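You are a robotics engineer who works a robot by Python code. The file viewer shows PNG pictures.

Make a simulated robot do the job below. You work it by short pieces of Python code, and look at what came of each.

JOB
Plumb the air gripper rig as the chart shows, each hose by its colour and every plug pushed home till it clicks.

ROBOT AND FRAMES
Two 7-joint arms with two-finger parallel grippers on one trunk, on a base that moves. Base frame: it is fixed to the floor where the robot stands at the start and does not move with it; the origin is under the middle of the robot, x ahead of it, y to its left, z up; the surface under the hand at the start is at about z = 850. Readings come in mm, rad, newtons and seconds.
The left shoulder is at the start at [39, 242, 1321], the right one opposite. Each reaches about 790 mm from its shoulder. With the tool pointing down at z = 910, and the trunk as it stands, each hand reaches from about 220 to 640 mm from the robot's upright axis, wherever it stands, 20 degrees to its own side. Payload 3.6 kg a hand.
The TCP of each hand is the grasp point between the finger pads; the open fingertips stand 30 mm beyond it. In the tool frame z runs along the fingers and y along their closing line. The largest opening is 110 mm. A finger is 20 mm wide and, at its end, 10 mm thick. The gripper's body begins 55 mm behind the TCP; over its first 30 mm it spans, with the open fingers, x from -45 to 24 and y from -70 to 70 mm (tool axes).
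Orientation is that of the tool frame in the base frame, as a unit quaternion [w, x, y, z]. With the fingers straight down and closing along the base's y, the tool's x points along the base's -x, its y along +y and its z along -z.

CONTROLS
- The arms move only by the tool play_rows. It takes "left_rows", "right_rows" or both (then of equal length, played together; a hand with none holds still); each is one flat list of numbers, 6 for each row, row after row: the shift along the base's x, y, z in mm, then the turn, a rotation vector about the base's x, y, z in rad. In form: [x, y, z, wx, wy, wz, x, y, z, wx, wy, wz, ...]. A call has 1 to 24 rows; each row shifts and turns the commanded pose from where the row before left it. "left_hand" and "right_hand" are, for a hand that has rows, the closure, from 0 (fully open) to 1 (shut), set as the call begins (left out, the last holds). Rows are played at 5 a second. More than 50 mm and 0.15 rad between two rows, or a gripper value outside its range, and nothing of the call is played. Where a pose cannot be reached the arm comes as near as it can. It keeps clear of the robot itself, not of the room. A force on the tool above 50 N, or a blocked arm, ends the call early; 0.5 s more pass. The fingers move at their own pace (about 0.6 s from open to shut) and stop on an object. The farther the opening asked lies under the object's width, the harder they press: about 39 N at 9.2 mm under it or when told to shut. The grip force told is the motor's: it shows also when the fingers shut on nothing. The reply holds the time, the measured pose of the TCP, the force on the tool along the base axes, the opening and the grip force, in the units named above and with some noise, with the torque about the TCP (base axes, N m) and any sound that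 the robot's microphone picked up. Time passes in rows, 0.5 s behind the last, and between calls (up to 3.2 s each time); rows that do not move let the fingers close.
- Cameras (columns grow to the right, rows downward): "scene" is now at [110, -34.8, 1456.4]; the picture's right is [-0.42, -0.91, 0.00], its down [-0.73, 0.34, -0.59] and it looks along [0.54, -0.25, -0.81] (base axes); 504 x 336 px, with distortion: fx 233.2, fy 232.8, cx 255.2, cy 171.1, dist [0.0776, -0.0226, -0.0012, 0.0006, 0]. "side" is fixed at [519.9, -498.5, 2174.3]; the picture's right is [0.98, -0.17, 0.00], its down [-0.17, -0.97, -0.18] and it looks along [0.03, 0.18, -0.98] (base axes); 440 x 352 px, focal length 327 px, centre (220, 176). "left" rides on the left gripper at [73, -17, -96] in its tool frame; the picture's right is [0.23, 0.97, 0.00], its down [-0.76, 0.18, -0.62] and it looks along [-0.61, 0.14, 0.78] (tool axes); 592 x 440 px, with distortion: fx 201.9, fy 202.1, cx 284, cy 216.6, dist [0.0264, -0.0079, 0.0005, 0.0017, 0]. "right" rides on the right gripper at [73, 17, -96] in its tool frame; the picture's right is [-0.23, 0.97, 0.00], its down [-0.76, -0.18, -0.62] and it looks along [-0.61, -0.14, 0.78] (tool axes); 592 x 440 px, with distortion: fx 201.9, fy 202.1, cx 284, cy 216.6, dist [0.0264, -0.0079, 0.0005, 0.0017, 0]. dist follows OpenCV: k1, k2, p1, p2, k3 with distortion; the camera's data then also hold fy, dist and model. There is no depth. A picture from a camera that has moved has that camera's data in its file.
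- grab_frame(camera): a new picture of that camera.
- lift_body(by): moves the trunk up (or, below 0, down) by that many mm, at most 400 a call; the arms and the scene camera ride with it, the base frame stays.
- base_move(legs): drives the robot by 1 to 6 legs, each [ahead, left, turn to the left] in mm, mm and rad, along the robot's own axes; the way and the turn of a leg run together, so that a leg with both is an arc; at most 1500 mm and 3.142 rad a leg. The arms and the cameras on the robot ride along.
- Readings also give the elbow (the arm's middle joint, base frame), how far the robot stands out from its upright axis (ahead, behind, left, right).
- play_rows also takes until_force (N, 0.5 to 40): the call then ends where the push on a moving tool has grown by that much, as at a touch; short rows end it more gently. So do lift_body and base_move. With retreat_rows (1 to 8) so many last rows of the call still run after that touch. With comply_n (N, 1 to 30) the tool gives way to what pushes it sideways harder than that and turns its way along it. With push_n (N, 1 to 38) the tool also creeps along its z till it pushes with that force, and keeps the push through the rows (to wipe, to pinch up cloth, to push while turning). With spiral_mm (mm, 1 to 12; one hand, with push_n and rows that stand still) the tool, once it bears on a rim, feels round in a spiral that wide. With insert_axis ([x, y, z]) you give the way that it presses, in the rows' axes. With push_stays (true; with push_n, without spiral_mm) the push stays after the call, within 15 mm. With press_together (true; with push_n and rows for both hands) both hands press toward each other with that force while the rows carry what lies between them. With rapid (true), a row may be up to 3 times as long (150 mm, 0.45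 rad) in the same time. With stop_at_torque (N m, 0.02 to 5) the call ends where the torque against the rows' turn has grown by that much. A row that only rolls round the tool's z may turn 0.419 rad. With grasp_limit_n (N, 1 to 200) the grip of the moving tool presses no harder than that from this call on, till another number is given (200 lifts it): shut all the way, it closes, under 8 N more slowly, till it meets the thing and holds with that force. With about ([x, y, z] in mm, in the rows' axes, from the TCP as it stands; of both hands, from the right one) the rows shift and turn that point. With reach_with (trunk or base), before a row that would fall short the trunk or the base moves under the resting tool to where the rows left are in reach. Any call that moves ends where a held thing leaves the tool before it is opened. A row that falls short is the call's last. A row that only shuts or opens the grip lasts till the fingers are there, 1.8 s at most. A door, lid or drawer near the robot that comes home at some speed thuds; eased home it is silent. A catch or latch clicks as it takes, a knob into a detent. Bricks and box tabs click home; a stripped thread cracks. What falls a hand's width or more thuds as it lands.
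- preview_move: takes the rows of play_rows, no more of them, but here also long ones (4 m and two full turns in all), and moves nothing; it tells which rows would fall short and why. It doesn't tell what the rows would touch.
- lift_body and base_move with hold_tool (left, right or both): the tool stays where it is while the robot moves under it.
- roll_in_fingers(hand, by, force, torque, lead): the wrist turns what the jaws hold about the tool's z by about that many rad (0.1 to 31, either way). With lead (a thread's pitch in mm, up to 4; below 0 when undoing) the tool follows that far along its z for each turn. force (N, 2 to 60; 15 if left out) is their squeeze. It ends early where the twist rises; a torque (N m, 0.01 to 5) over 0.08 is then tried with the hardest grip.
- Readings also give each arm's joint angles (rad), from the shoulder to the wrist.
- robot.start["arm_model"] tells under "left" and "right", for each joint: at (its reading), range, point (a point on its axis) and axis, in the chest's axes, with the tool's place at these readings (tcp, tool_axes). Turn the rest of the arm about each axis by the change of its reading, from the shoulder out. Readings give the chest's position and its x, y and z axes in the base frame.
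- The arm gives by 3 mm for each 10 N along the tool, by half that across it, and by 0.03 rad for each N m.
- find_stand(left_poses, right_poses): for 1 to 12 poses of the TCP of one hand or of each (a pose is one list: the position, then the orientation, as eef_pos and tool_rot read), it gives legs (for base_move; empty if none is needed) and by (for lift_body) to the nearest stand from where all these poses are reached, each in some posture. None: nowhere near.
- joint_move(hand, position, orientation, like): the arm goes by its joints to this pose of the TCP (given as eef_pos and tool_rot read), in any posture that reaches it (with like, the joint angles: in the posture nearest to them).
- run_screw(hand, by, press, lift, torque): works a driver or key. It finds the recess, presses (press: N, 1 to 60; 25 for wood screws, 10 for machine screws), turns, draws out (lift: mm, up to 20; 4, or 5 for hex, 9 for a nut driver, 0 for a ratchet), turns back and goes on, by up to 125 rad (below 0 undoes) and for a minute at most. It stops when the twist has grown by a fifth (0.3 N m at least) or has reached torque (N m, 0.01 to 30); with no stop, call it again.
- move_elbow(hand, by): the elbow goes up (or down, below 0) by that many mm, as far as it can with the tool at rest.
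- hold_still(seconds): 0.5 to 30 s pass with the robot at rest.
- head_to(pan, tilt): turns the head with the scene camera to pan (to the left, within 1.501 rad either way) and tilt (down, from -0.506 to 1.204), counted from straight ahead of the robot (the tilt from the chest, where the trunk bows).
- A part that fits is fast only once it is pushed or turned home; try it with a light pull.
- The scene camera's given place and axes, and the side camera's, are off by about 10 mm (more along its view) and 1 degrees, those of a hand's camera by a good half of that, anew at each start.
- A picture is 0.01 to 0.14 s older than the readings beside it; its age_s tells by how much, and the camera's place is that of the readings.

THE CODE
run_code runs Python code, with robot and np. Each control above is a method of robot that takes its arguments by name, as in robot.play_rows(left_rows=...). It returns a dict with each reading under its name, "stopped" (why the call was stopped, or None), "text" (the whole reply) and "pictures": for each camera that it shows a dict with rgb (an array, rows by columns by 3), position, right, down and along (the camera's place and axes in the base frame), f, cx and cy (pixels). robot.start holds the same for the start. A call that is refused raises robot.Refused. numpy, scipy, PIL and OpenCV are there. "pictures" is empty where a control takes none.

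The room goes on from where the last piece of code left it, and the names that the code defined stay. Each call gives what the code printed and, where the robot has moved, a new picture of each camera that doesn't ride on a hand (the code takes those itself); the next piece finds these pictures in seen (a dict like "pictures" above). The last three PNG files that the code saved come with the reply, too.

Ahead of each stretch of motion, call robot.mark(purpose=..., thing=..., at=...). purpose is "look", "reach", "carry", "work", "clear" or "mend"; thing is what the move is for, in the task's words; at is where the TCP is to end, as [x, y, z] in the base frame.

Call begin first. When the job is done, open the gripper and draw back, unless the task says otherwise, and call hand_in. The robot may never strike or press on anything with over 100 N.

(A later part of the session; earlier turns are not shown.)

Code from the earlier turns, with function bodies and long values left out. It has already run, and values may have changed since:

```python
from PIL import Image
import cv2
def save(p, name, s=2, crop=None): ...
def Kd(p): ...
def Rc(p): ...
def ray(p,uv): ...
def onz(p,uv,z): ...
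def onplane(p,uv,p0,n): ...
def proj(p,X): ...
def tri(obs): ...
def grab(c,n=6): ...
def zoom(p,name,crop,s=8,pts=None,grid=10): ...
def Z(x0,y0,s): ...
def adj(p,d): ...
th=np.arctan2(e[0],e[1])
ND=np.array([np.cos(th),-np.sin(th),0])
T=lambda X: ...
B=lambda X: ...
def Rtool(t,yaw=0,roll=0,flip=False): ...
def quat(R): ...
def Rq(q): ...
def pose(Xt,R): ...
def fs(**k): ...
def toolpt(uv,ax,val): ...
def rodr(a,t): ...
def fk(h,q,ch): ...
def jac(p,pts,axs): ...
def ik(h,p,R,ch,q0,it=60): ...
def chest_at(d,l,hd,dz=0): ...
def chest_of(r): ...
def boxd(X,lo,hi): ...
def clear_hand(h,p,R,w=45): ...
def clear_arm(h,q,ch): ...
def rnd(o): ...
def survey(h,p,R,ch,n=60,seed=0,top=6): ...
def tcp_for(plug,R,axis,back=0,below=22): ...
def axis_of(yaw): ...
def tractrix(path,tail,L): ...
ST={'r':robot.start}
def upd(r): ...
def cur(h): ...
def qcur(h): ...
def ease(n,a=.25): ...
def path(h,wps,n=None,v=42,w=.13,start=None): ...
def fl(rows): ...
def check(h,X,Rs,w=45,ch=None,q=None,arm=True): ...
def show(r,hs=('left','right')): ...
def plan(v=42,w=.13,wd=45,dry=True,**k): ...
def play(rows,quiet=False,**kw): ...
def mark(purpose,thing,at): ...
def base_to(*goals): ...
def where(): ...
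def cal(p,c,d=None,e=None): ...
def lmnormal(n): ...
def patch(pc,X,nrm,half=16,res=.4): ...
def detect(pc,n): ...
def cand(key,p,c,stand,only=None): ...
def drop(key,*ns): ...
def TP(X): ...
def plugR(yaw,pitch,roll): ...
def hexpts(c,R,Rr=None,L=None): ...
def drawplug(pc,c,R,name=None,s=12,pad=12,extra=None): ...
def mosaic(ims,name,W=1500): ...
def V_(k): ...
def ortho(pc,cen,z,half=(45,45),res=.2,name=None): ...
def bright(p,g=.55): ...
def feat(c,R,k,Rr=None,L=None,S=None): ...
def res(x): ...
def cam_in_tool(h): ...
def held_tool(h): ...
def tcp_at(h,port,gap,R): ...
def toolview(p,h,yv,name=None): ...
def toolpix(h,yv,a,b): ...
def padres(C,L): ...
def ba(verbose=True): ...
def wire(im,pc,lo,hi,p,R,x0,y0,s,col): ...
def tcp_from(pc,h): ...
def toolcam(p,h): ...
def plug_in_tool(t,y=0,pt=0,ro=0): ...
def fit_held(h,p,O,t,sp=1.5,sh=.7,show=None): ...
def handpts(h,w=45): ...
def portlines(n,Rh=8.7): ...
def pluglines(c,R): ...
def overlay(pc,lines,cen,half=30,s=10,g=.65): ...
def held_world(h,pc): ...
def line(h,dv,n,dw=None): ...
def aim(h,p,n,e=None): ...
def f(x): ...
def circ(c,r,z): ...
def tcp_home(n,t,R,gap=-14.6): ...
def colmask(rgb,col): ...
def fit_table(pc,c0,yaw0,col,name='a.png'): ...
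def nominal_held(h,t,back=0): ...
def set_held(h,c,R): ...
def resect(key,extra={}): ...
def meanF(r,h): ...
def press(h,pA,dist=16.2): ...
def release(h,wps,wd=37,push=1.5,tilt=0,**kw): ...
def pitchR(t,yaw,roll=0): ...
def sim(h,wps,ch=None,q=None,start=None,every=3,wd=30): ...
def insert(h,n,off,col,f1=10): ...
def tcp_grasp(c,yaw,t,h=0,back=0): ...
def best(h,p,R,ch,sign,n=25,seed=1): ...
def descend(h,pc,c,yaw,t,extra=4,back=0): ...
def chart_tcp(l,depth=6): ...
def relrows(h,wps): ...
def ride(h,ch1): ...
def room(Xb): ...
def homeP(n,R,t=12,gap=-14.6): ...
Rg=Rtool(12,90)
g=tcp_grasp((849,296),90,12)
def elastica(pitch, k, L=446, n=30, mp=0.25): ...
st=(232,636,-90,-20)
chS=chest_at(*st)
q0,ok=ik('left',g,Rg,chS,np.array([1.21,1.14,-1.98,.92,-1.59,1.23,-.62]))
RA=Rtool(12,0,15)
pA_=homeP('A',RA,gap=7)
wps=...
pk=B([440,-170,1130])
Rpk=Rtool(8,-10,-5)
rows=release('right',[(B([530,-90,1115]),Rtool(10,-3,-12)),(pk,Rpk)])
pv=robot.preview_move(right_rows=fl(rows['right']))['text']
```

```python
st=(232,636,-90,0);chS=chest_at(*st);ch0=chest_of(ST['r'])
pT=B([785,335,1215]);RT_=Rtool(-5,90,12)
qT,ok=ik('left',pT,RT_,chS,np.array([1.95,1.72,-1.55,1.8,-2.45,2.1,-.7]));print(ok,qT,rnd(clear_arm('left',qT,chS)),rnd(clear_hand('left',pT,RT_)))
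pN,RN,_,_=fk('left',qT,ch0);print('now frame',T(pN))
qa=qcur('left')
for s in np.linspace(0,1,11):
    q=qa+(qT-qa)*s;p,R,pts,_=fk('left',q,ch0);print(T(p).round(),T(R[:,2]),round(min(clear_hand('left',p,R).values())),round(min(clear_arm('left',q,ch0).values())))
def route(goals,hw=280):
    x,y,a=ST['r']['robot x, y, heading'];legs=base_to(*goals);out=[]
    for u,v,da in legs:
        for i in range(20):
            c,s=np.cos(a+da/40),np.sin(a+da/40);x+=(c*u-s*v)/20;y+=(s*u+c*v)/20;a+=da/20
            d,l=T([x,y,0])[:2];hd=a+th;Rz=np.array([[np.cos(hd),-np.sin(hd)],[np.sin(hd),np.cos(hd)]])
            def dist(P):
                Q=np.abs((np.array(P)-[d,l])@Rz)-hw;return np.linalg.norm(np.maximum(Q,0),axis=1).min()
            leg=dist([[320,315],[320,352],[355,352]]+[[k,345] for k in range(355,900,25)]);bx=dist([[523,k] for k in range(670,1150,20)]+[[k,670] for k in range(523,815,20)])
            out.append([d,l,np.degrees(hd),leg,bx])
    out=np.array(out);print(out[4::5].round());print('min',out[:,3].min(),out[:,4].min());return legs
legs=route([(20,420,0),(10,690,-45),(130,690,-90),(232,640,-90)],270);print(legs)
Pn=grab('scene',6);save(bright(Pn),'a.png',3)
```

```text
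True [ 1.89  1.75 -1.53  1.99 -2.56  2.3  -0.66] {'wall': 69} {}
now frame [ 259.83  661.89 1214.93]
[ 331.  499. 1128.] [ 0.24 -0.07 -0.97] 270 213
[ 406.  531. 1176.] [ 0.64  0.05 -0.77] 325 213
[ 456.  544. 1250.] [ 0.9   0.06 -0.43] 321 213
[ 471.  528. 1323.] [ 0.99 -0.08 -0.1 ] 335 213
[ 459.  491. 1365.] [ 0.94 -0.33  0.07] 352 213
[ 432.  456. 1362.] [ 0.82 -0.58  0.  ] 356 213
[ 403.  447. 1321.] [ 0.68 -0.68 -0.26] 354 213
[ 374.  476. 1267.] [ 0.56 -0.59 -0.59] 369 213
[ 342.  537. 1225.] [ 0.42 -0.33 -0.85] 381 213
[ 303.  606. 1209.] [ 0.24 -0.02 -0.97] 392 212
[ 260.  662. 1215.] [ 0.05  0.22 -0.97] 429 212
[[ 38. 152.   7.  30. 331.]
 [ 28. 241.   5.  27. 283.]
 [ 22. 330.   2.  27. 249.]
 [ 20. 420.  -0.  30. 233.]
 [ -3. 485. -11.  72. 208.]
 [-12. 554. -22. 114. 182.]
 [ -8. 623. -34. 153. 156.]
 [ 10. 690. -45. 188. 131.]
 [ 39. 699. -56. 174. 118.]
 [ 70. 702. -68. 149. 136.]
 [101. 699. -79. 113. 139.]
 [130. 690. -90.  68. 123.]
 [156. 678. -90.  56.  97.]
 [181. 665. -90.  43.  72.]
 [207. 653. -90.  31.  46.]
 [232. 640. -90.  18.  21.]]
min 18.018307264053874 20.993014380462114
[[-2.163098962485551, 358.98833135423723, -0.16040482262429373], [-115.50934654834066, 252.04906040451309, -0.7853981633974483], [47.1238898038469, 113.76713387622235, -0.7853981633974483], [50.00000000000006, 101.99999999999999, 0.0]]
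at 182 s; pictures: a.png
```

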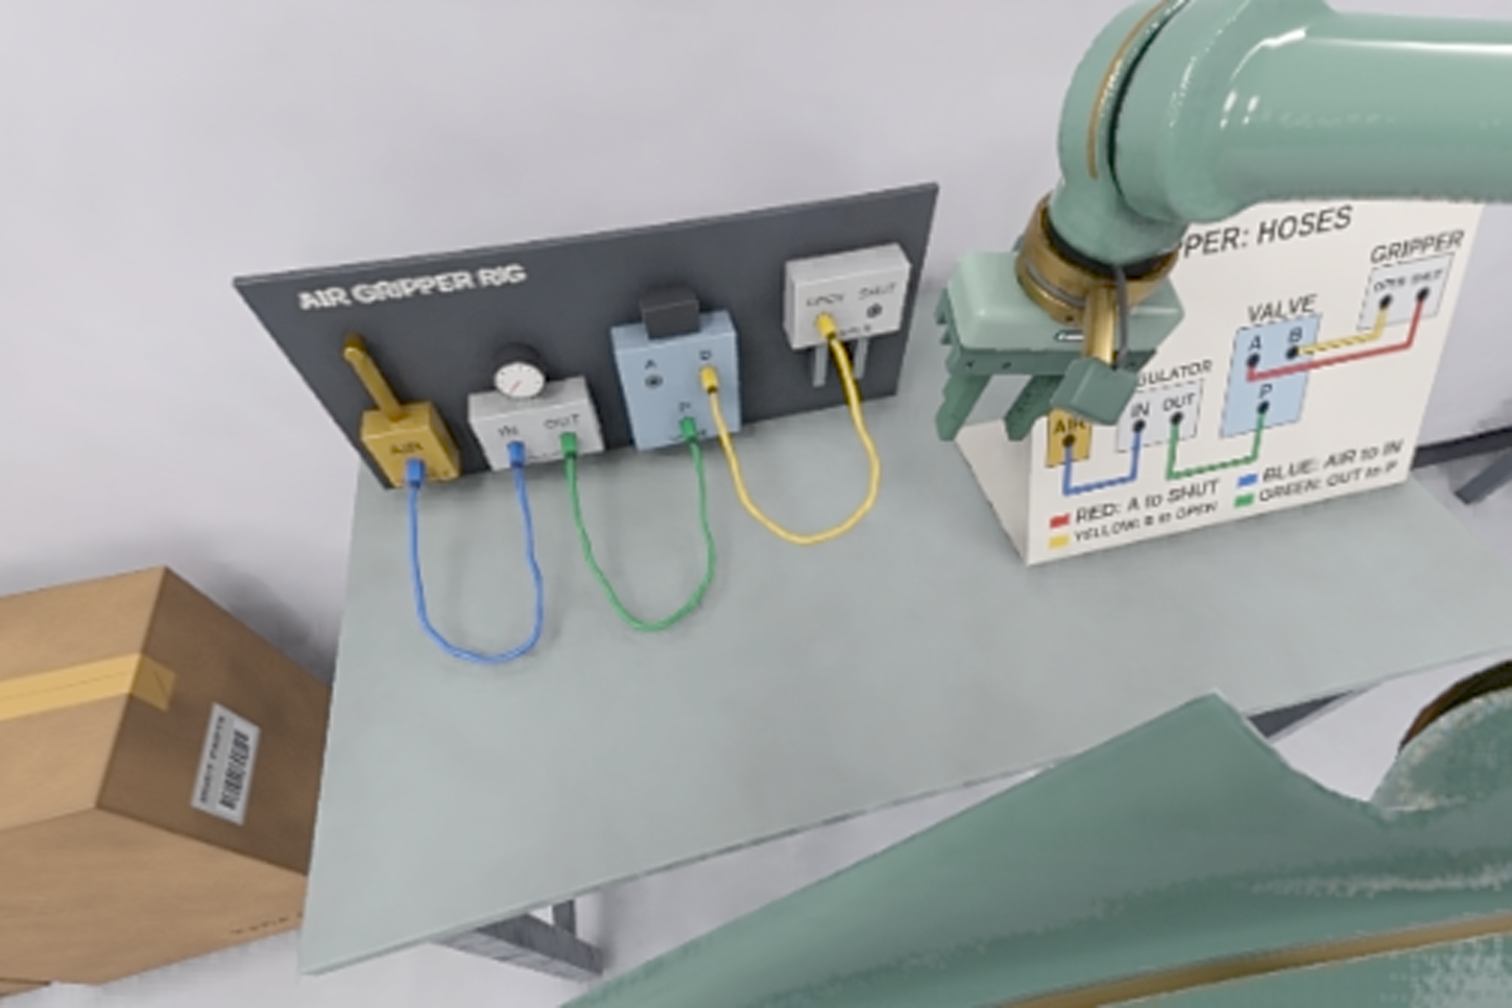

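```python
legs=route([(10,500,0),(120,680,-90),(232,640,-90)],270)
mark('reach','red hose plug',pN)
try:
    r=upd(robot.joint_move(hand='left',position=[float(v) for v in pN],orientation=[float(v) for v in quat(RN)],like=[float(v) for v in qT]));show(r,('left',))
except robot.Refused as e: print('refused',e)
```

```text
[[ 34. 171.   7.  31. 322.]
 [ 22. 281.   5.  30. 272.]
 [ 14. 390.   2.  33. 250.]
 [ 10. 500.  -0.  40. 243.]
 [  8. 558. -22.  97. 163.]
 [ 28. 613. -45. 121. 127.]
 [ 67. 656. -68. 107. 157.]
 [120. 680. -90.  58. 133.]
 [148. 670. -90.  48. 105.]
 [176. 660. -90.  38.  77.]
 [204. 650. -90.  28.  49.]
 [232. 640. -90.  18.  21.]]
min 18.04744407984947 20.971832184581785
left T [ 259.8  661.8 1216.3] z [ 0.05  0.22 -0.97] x [0.99 0.14 0.09] F [ 0.9 -0.   0.1] tq [ 0.    0.   -0.02] w 37.4 0.0 q [ 1.74  1.76 -1.4   1.99 -2.51  2.26 -0.64] elbow [ -32.  615. 1321.]
stopped: None | time_s: 187.5 ; stops so far: 1
at 187 s; pictures: scene, side
```

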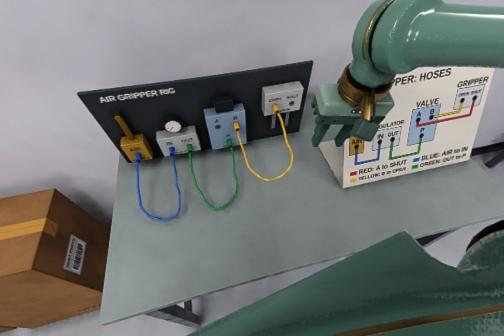

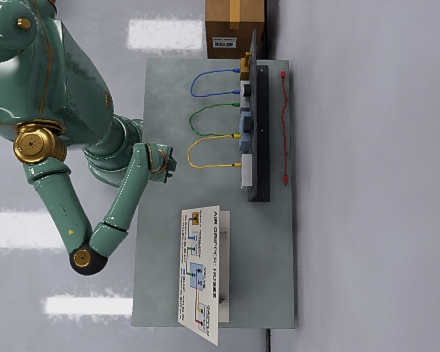

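```python
P=grab('left',6);pc=cal(P,'left');im=bright(P)
im=im['rgb'].copy() if isinstance(im,dict) else im.copy()
s=2.5;im=cv2.resize(im,None,fx=s,fy=s,interpolation=cv2.INTER_CUBIC)
def dl(im,pc,X,col,s):
    X=np.vstack([np.linspace(a,b,15) for a,b in zip(X[:-1],X[1:])]);Xb=np.array([B(x) for x in X]);ok=((Xb-pc['position'])@pc['along'])>.45*np.linalg.norm(Xb-pc['position'],axis=1)
    U=(proj(pc,Xb)+.5)*s-.5
    for i in range(len(U)-1):
        if ok[i] and ok[i+1]: cv2.line(im,tuple(int(v) for v in U[i]),tuple(int(v) for v in U[i+1]),col,1,cv2.LINE_AA)
dl(im,pc,np.array([[-40,370,0],[502,370,0],[502,910,0],[-40,910,0],[-40,370,0]]),(255,0,0),s)
dl(im,pc,np.array([[815,670,0],[523,670,0],[523,1150,0]]),(0,0,255),s)
dl(im,pc,np.array([[815,670,680],[523,670,680],[523,1150,680]]),(0,0,255),s)
Image.fromarray(im).save('a.png')
```

```text
at 187 s; pictures: a.png
```

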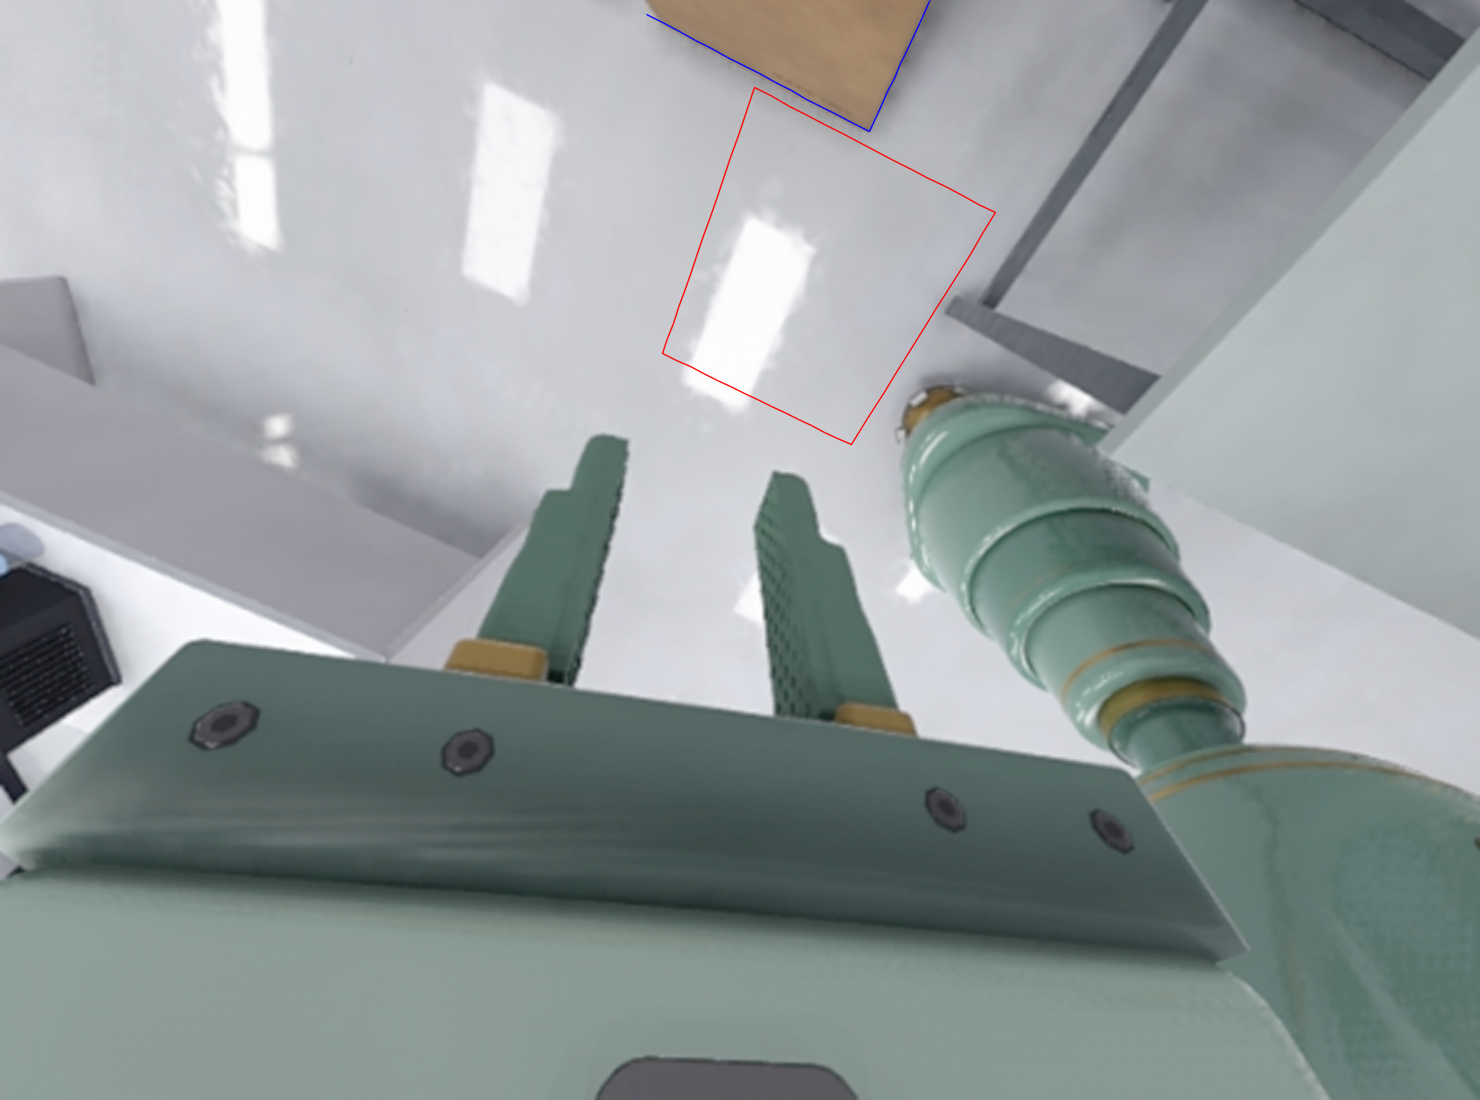

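```python
legs=base_to((10,500,0),(120,680,-90))
mark('reach','red hose plug',pT)
r=upd(robot.base_move(legs=legs));show(r);where()
```

```text
left T [ 674.6  388.6 1214.4] z [ 0.21 -0.09 -0.97] x [-0.02 -1.    0.08] F [0.6 0.1 1. ] tq [-0.    0.02  0.  ] w 37.4 0.0 q [ 1.74  1.76 -1.4   1.99 -2.51  2.26 -0.63] elbow [ 678.  682. 1321.]
right T [-176.2  348.6 1128.3] z [ 0.04 -0.16 -0.99] x [ 0.34  0.93 -0.14] F [ 0.  -0.2 -0.5] tq [-0.02 -0.01  0.01] w 37.6 0.0 q [ 1.57  1.33 -1.52  2.37  1.98 -1.76  1.93] elbow [-418.  551. 1316.]
stopped: None | time_s: 194.7 ; stops so far: 1 ; cut short: leg 2
base [119.83 689.3 ] -90.10306654625505 chest [ 120.12  672.22 1321.4 ] [-0.0104, -0.0535, 0.9985] out [393.0, 306.0, 616.0, 602.0]
at 195 s; pictures: scene, side
```

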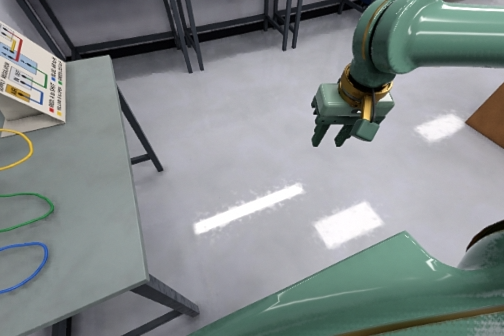

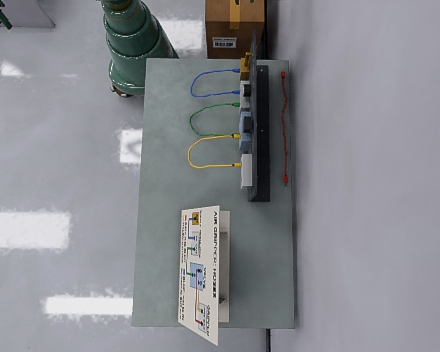

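```python
print(r['text'])
def draw(P,c,polys,name,s=2.5):
    pc=cal(P,c);im=bright(P);im=im['rgb'].copy() if isinstance(im,dict) else im.copy()
    im=cv2.resize(im,None,fx=s,fy=s,interpolation=cv2.INTER_CUBIC)
    for X,col in polys: dl(im,pc,np.array(X,float),col,s)
    Image.fromarray(im).save(name)
def foot(d,l,z=0,hw=270): return [[d-hw,l-hw,z],[d+hw,l-hw,z],[d+hw,l+hw,z],[d-hw,l+hw,z],[d-hw,l-hw,z]]
pol=[(foot(120,689),(255,0,0)),(foot(232,640),(255,0,255)),([[815,670,0],[523,670,0],[523,1150,0]],(0,0,255)),([[279,-731,849],[279,365,849],[900,365,849],[900,-731,849]],(0,160,0)),([[716,338,849],[716,338,1108],[716,-252,1108]],(255,120,0)),([[808,338,855],[808,-252,855]],(255,120,0))]
P=grab('left',6);draw(P,'left',pol,'a.png');Ps=grab('side',6);draw(Ps,'side',pol,'b.png',3)
```

```text
time_s: 194.7
left_eef_pos: [738.2, 247.3, 1214.4]
left_tool_rot: [0.033, -0.625, 0.773, -0.107]
left_ft_force: [0.6, 0.0, 1.0]
left_torque: [0.0, 0.02, 0.0]
left_grip_width: 37.4
left_finger_force: 0.0
left_joint angles: [1.735, 1.756, -1.396, 1.99, -2.513, 2.257, -0.634]
left_elbow: [799.7, 534.3, 1320.6]
right_eef_pos: [-103.7, 376.6, 1128.3]
right_tool_rot: [0.074, 0.868, 0.49, -0.038]
right_ft_force: [0.0, -0.2, -0.5]
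right_torque: [-0.02, -0.01, 0.01]
right_grip_width: 37.6
right_finger_force: 0.0
right_joint angles: [1.573, 1.332, -1.525, 2.372, 1.979, -1.756, 1.932]
right_elbow: [-300.8, 622.7, 1316.4]
trunk travel left (down, up): [-434.0, 329.0]
robot x, y, heading: [254.0, 651.9, -1.772]
stands out: [393.0, 306.0, 616.0, 602.0]
chest position: [250.9, 635.1, 1321.4]
chest axes: [[-0.1992, -0.9784, -0.0545], [0.9799, -0.1995, -0.0004], [-0.0104, -0.0535, 0.9985]]
head pan, tilt: [-0.433, 0.939]
stops so far: 1
cut short: leg 2
at 195 s; pictures: a.png, b.png
```

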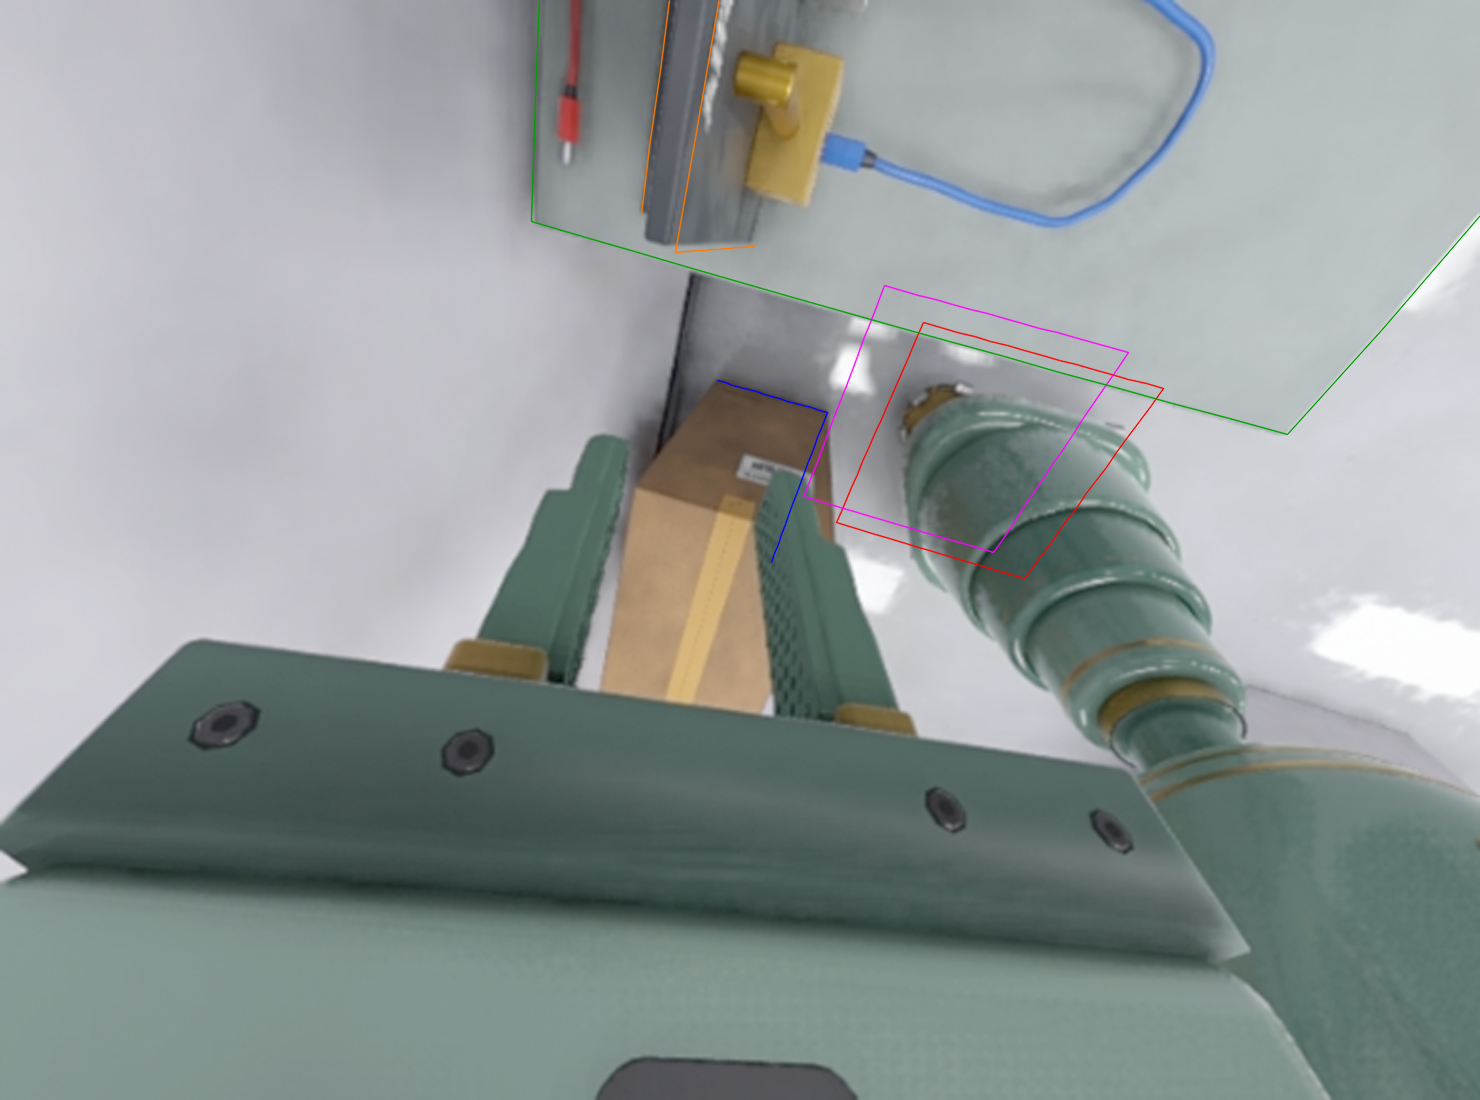

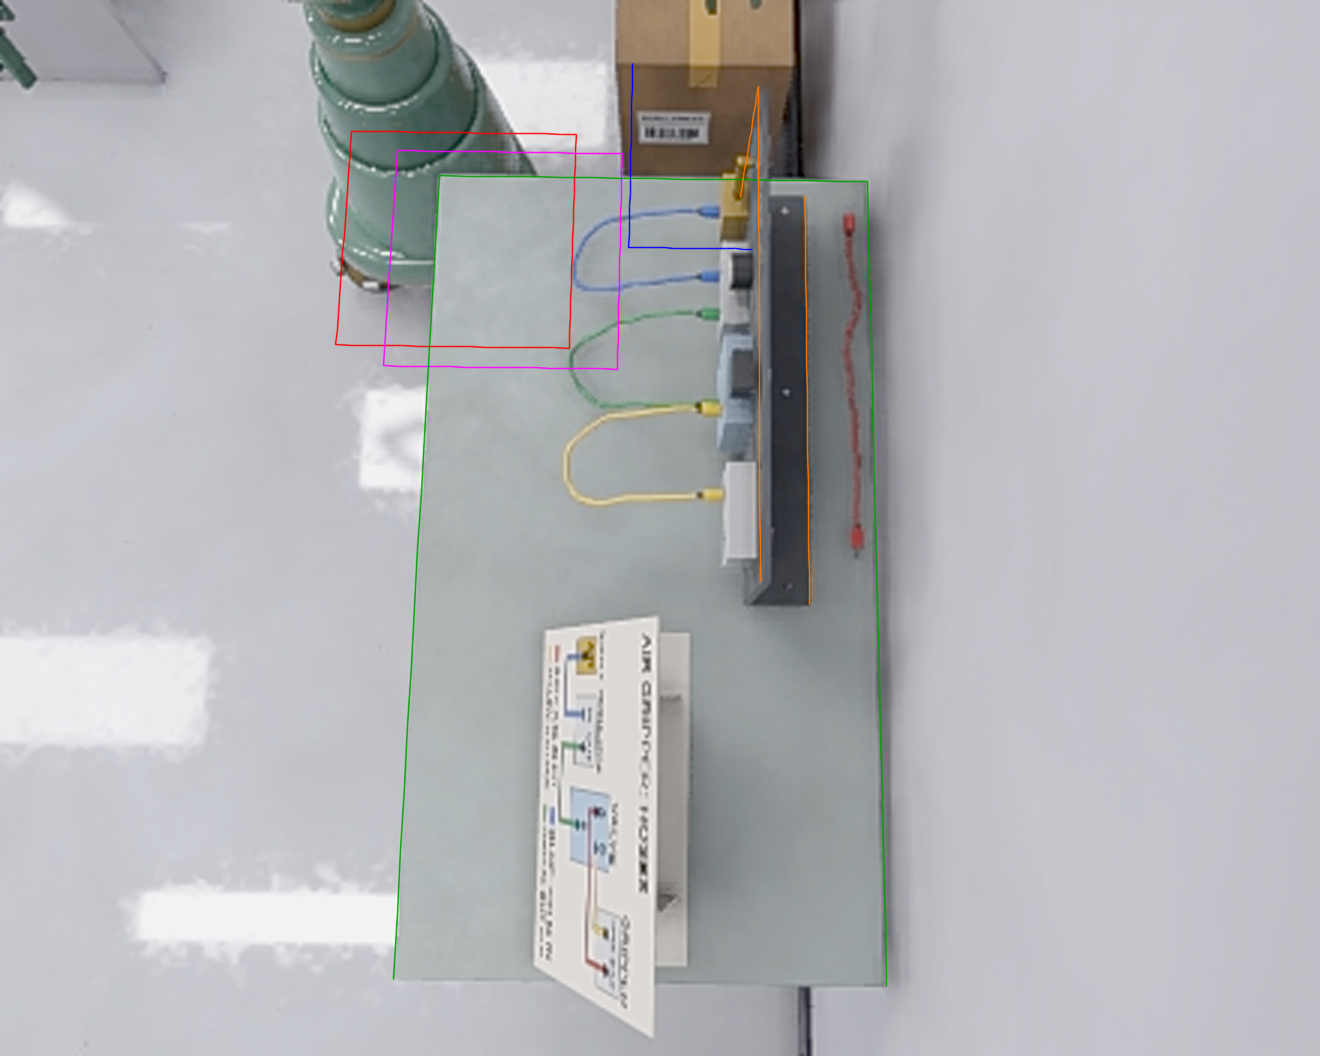

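```python
st=(232,625,-90,0);chS=chest_at(*st)
q0,ok=ik('left',g,Rg,chS,np.array([1.21,1.14,-1.7,.92,-1.7,1.23,-.62]));print(q0,ok,rnd(clear_arm('left',q0,chS)))
sim('left',wps,ch=chS,q=q0,start=(g,Rg),every=4,wd=15)
pr,Rr=ride('left',chS);print(T(pr),rnd(clear_hand('left',pr,Rr)))
mark('reach','red hose plug',pr)
r=upd(robot.base_move(legs=base_to(st[:3])));show(r,('left',));where()
P=grab('left',6);pol[0]=(foot(232,625),(255,0,0));pol.pop(1);draw(P,'left',pol,'a.png')
```

```text
[ 1.1   1.16 -1.79  0.91 -1.71  1.29 -0.64] True {'wall': 14, 'panel': 36}
[[ 849.    290.37  880.02    1.1     1.16   -1.79    0.91   -1.71    1.29   -0.64    1.     14.28    0.53]
 [ 848.38  292.73  908.15    1.17    1.25   -1.79    1.05   -1.77    1.32   -0.6     1.     14.81    5.62]
 [ 844.37  300.93 1012.46    1.42    1.51   -1.74    1.41   -2.      1.56   -0.56    1.     20.59   10.3 ]
 [ 826.1   309.73 1163.57    1.62    1.78   -1.47    1.82   -2.28    1.86   -0.56    1.     62.11   36.7 ]
 [ 779.73  311.64 1325.15    1.68    1.74   -1.      2.01   -2.54    2.31   -0.8     1.     69.45   91.73]
 [ 665.38  226.51 1330.      1.68    1.4    -1.01    2.03   -2.55    2.32   -0.78    1.     78.2   196.71]
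 [ 599.48  105.61 1254.32    1.63    0.94   -1.2     1.57   -2.67    2.32   -0.93    1.    145.31  155.01]
 [ 589.69   48.   1109.98    1.44    0.68   -1.32    1.16   -2.68    2.07   -1.16    1.    128.04   87.13]
 [ 600.58   41.41 1015.27    1.24    0.7    -1.3     1.17   -2.66    1.71   -1.36    1.     81.6    63.41]
 [ 625.2    40.3   997.03    1.18    0.76   -1.28    1.18   -2.61    1.53   -1.53    1.     69.14   41.47]
 [ 643.22   40.44  997.03    1.18    0.78   -1.27    1.15   -2.59    1.51   -1.57    1.     69.22   24.09]]
fails 0 min arm 14.038032833097986 min hand 0.5302964577579132
[ 786.91  323.54 1215.12] {}
left T [ 788.6  326.  1214.5] z [ 0.21 -0.09 -0.97] x [-0.02 -1.    0.08] F [1.  0.1 0.5] tq [-0.01 -0.02  0.01] w 37.4 0.1 q [ 1.74  1.76 -1.4   1.99 -2.51  2.26 -0.63] elbow [ 789.  619. 1323.]
stopped: None | time_s: 196.7 ; stops so far: 1
base [236.26 626.62] -90.10306654625505 chest [ 235.2   608.14 1319.8 ] [-0.0112, -0.0532, 0.9985] out [392.0, 299.0, 615.0, 603.0]
at 197 s; pictures: scene, side, a.png
```

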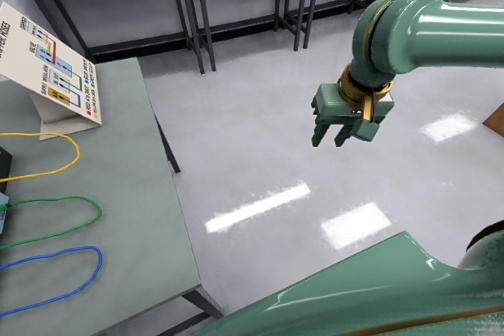

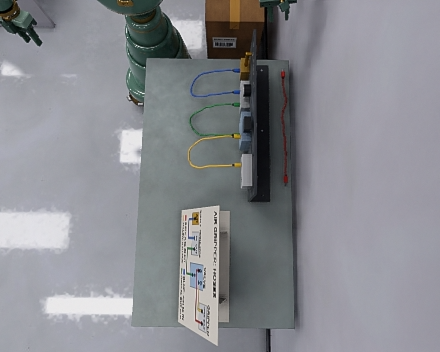

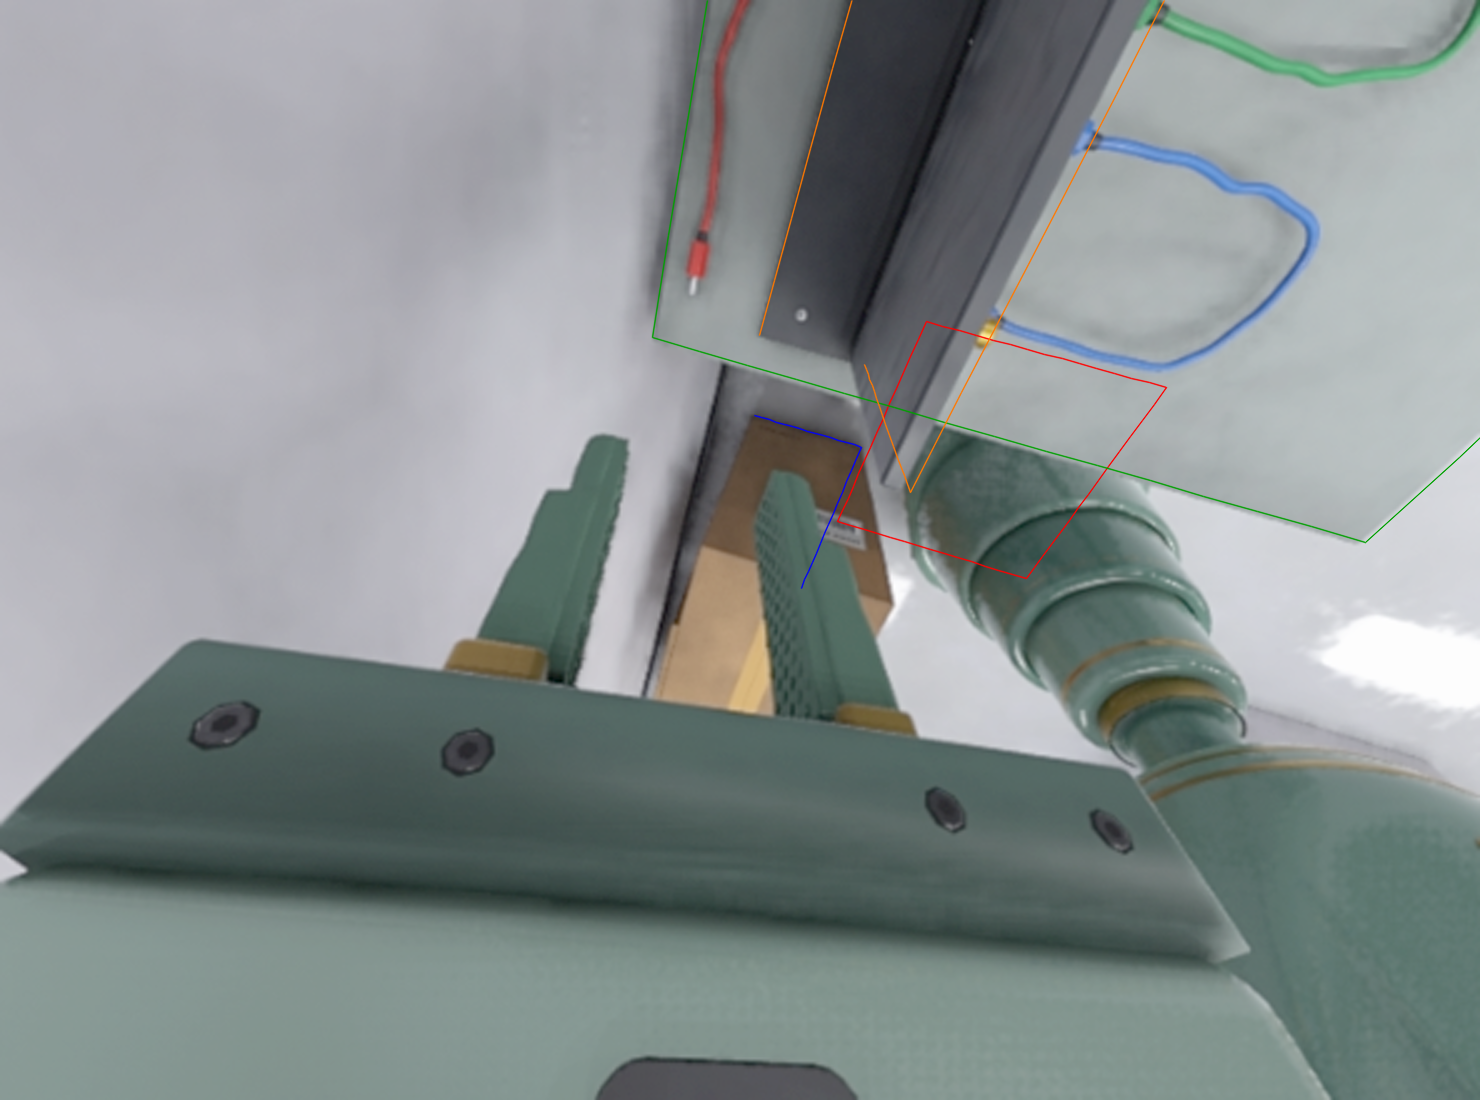

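```python
P=grab('left',10);pc=cal(P,'left');PA=pc
x=fit_table(pc,(870,296),90,'red','a.png')
def wl(d,z): return [[d,300,z],[d,1400,z]]
pc_=pc;im=bright(P);im=im['rgb'].copy() if isinstance(im,dict) else im.copy();s=10
crop=(235,130,315,290);im=cv2.resize(im,None,fx=s,fy=s,interpolation=cv2.INTER_CUBIC)
for d,z,col in((901,0,(255,0,0)),(913,80,(0,200,0)),(913,100,(0,0,255))): dl(im,pc,np.array(wl(d,z),float),col,s)
Image.fromarray(im[crop[1]*s:crop[3]*s,crop[0]*s:crop[2]*s]).save('b.png')
Image.fromarray(ortho(pc,(850,300),855,(80,80),.16)).save('c.png')
```

```text
plug [871.67 295.25  88.99]
at 197 s; pictures: a.png, b.png, c.png
```

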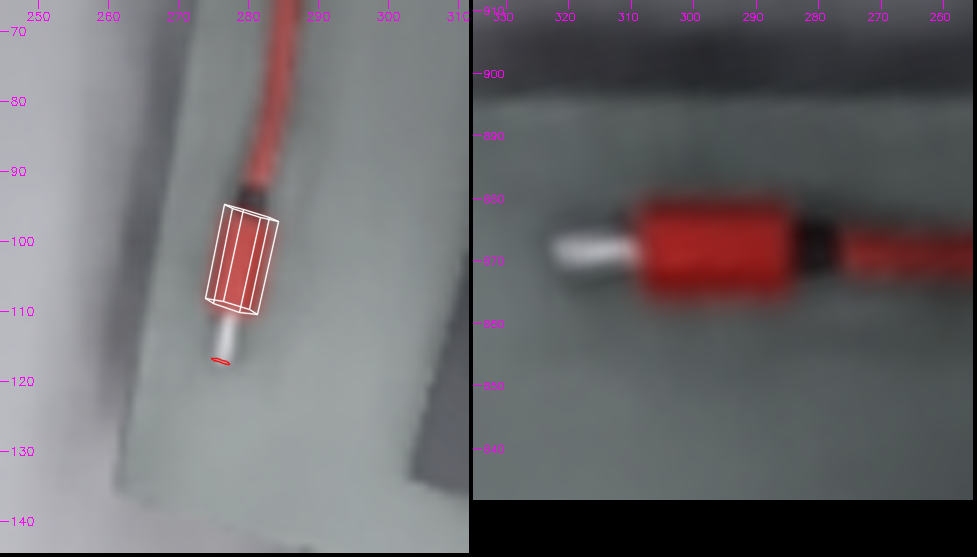

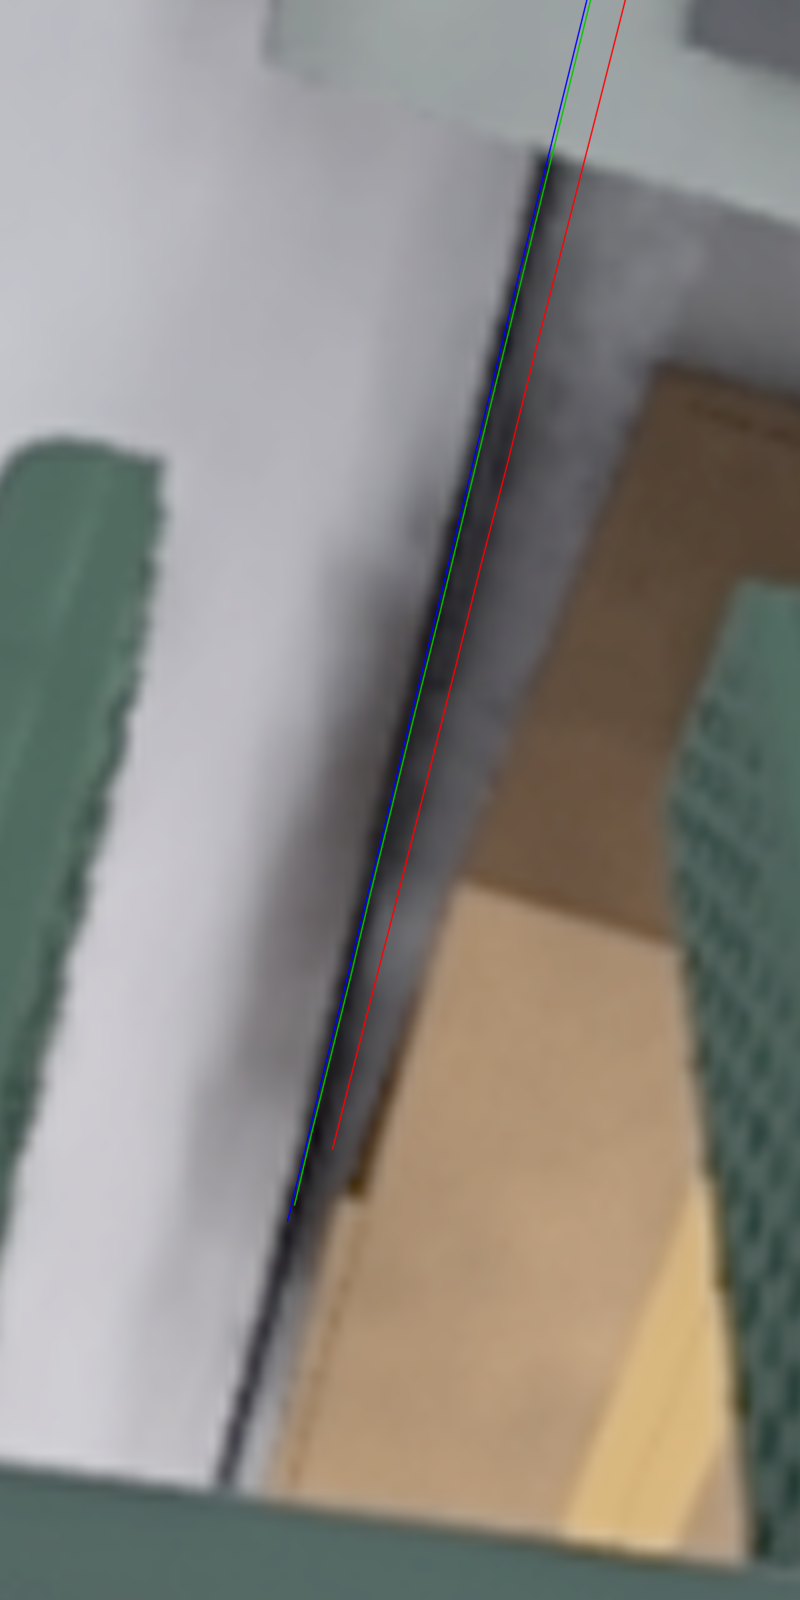

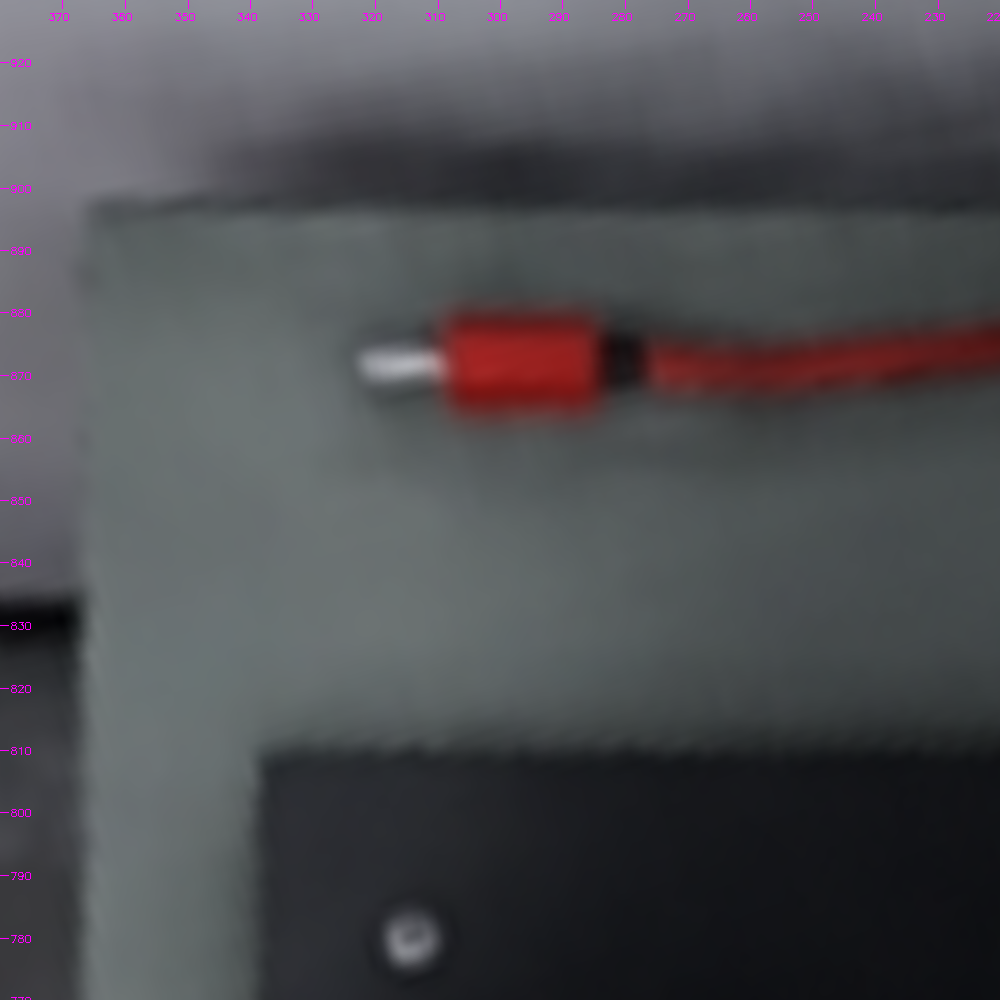

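```python
Rg=Rtool(12,89.5);gp=tcp_grasp((847,295.5),89.5,12)+[0,0,22]
w_=[(B([825,312,1100]),Rtool(4,90,6)),(B([842,296,975]),Rtool(11,89.5,1)),(gp,Rg)]
sim('left',w_,every=2,wd=60)
rows=plan(left=w_,wd=60,v=36)
pv=robot.preview_move(left_rows=fl(rows['left']))['text']
if 'every row' in pv:
    mark('reach','red hose plug',gp)
    r=play(rows,left_hand=1-60/110)
    print(rnd(clear_arm('left',qcur('left'),chest_of(ST['r']))))
    P=grab('left',8);pc=cal(P,'left');x=fit_table(pc,(871.7,295.5),89.5,'red','a.png');save(bright(P),'b.png',2.5)
```

```text
[[ 788.56  325.96 1214.5     1.74    1.76   -1.4     1.99   -2.51    2.26   -0.63    1.     65.97   76.67]
 [ 801.49  322.07 1181.58    1.72    1.75   -1.49    1.92   -2.45    2.14   -0.6     1.     65.63   57.34]
 [ 824.58  312.29 1102.2     1.66    1.66   -1.69    1.71   -2.3     1.89   -0.55    1.     58.63   36.5 ]
 [ 837.33  301.18 1019.83    1.55    1.51   -1.86    1.47   -2.08    1.62   -0.52    1.     35.03   19.91]
 [ 844.97  292.53  937.15    1.36    1.3    -1.94    1.17   -1.81    1.38   -0.56    1.     19.96    9.58]
 [ 846.95  289.87  902.02    1.25    1.21   -1.93    1.03   -1.7     1.3    -0.6     1.     16.51    7.05]]
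fails 0 min arm 16.51373891105925 min hand 7.049409326361456
left rows 12 hand {'table': 23, 'wall': 7, 'panel': 16, 'blocks': 65} arm {'wall': 16, 'panel': 49} ikfail 0 q [ 1.25  1.21 -1.92  1.03 -1.71  1.3  -0.6 ]
every row is in reach
left T [845.9 288.4 902.7] z [ 0.01  0.21 -0.98] x [-0.   -0.98 -0.21] F [ 0.4  0.4 -0.8] tq [-0.01  0.01  0.03] w 59.7 0.1 q [ 1.21  1.21 -1.85  1.02 -1.75  1.33 -0.6 ] elbow [ 759.  466. 1259.]
stopped: None | time_s: 199.4 ; left joints allow a turn about the tool's z of: [2.269, -3.491] ; stops so far: 1
{'wall': 17, 'panel': 49}
plug [870.55 295.34  91.05]
at 199 s; pictures: scene, side, a.png, b.png
```

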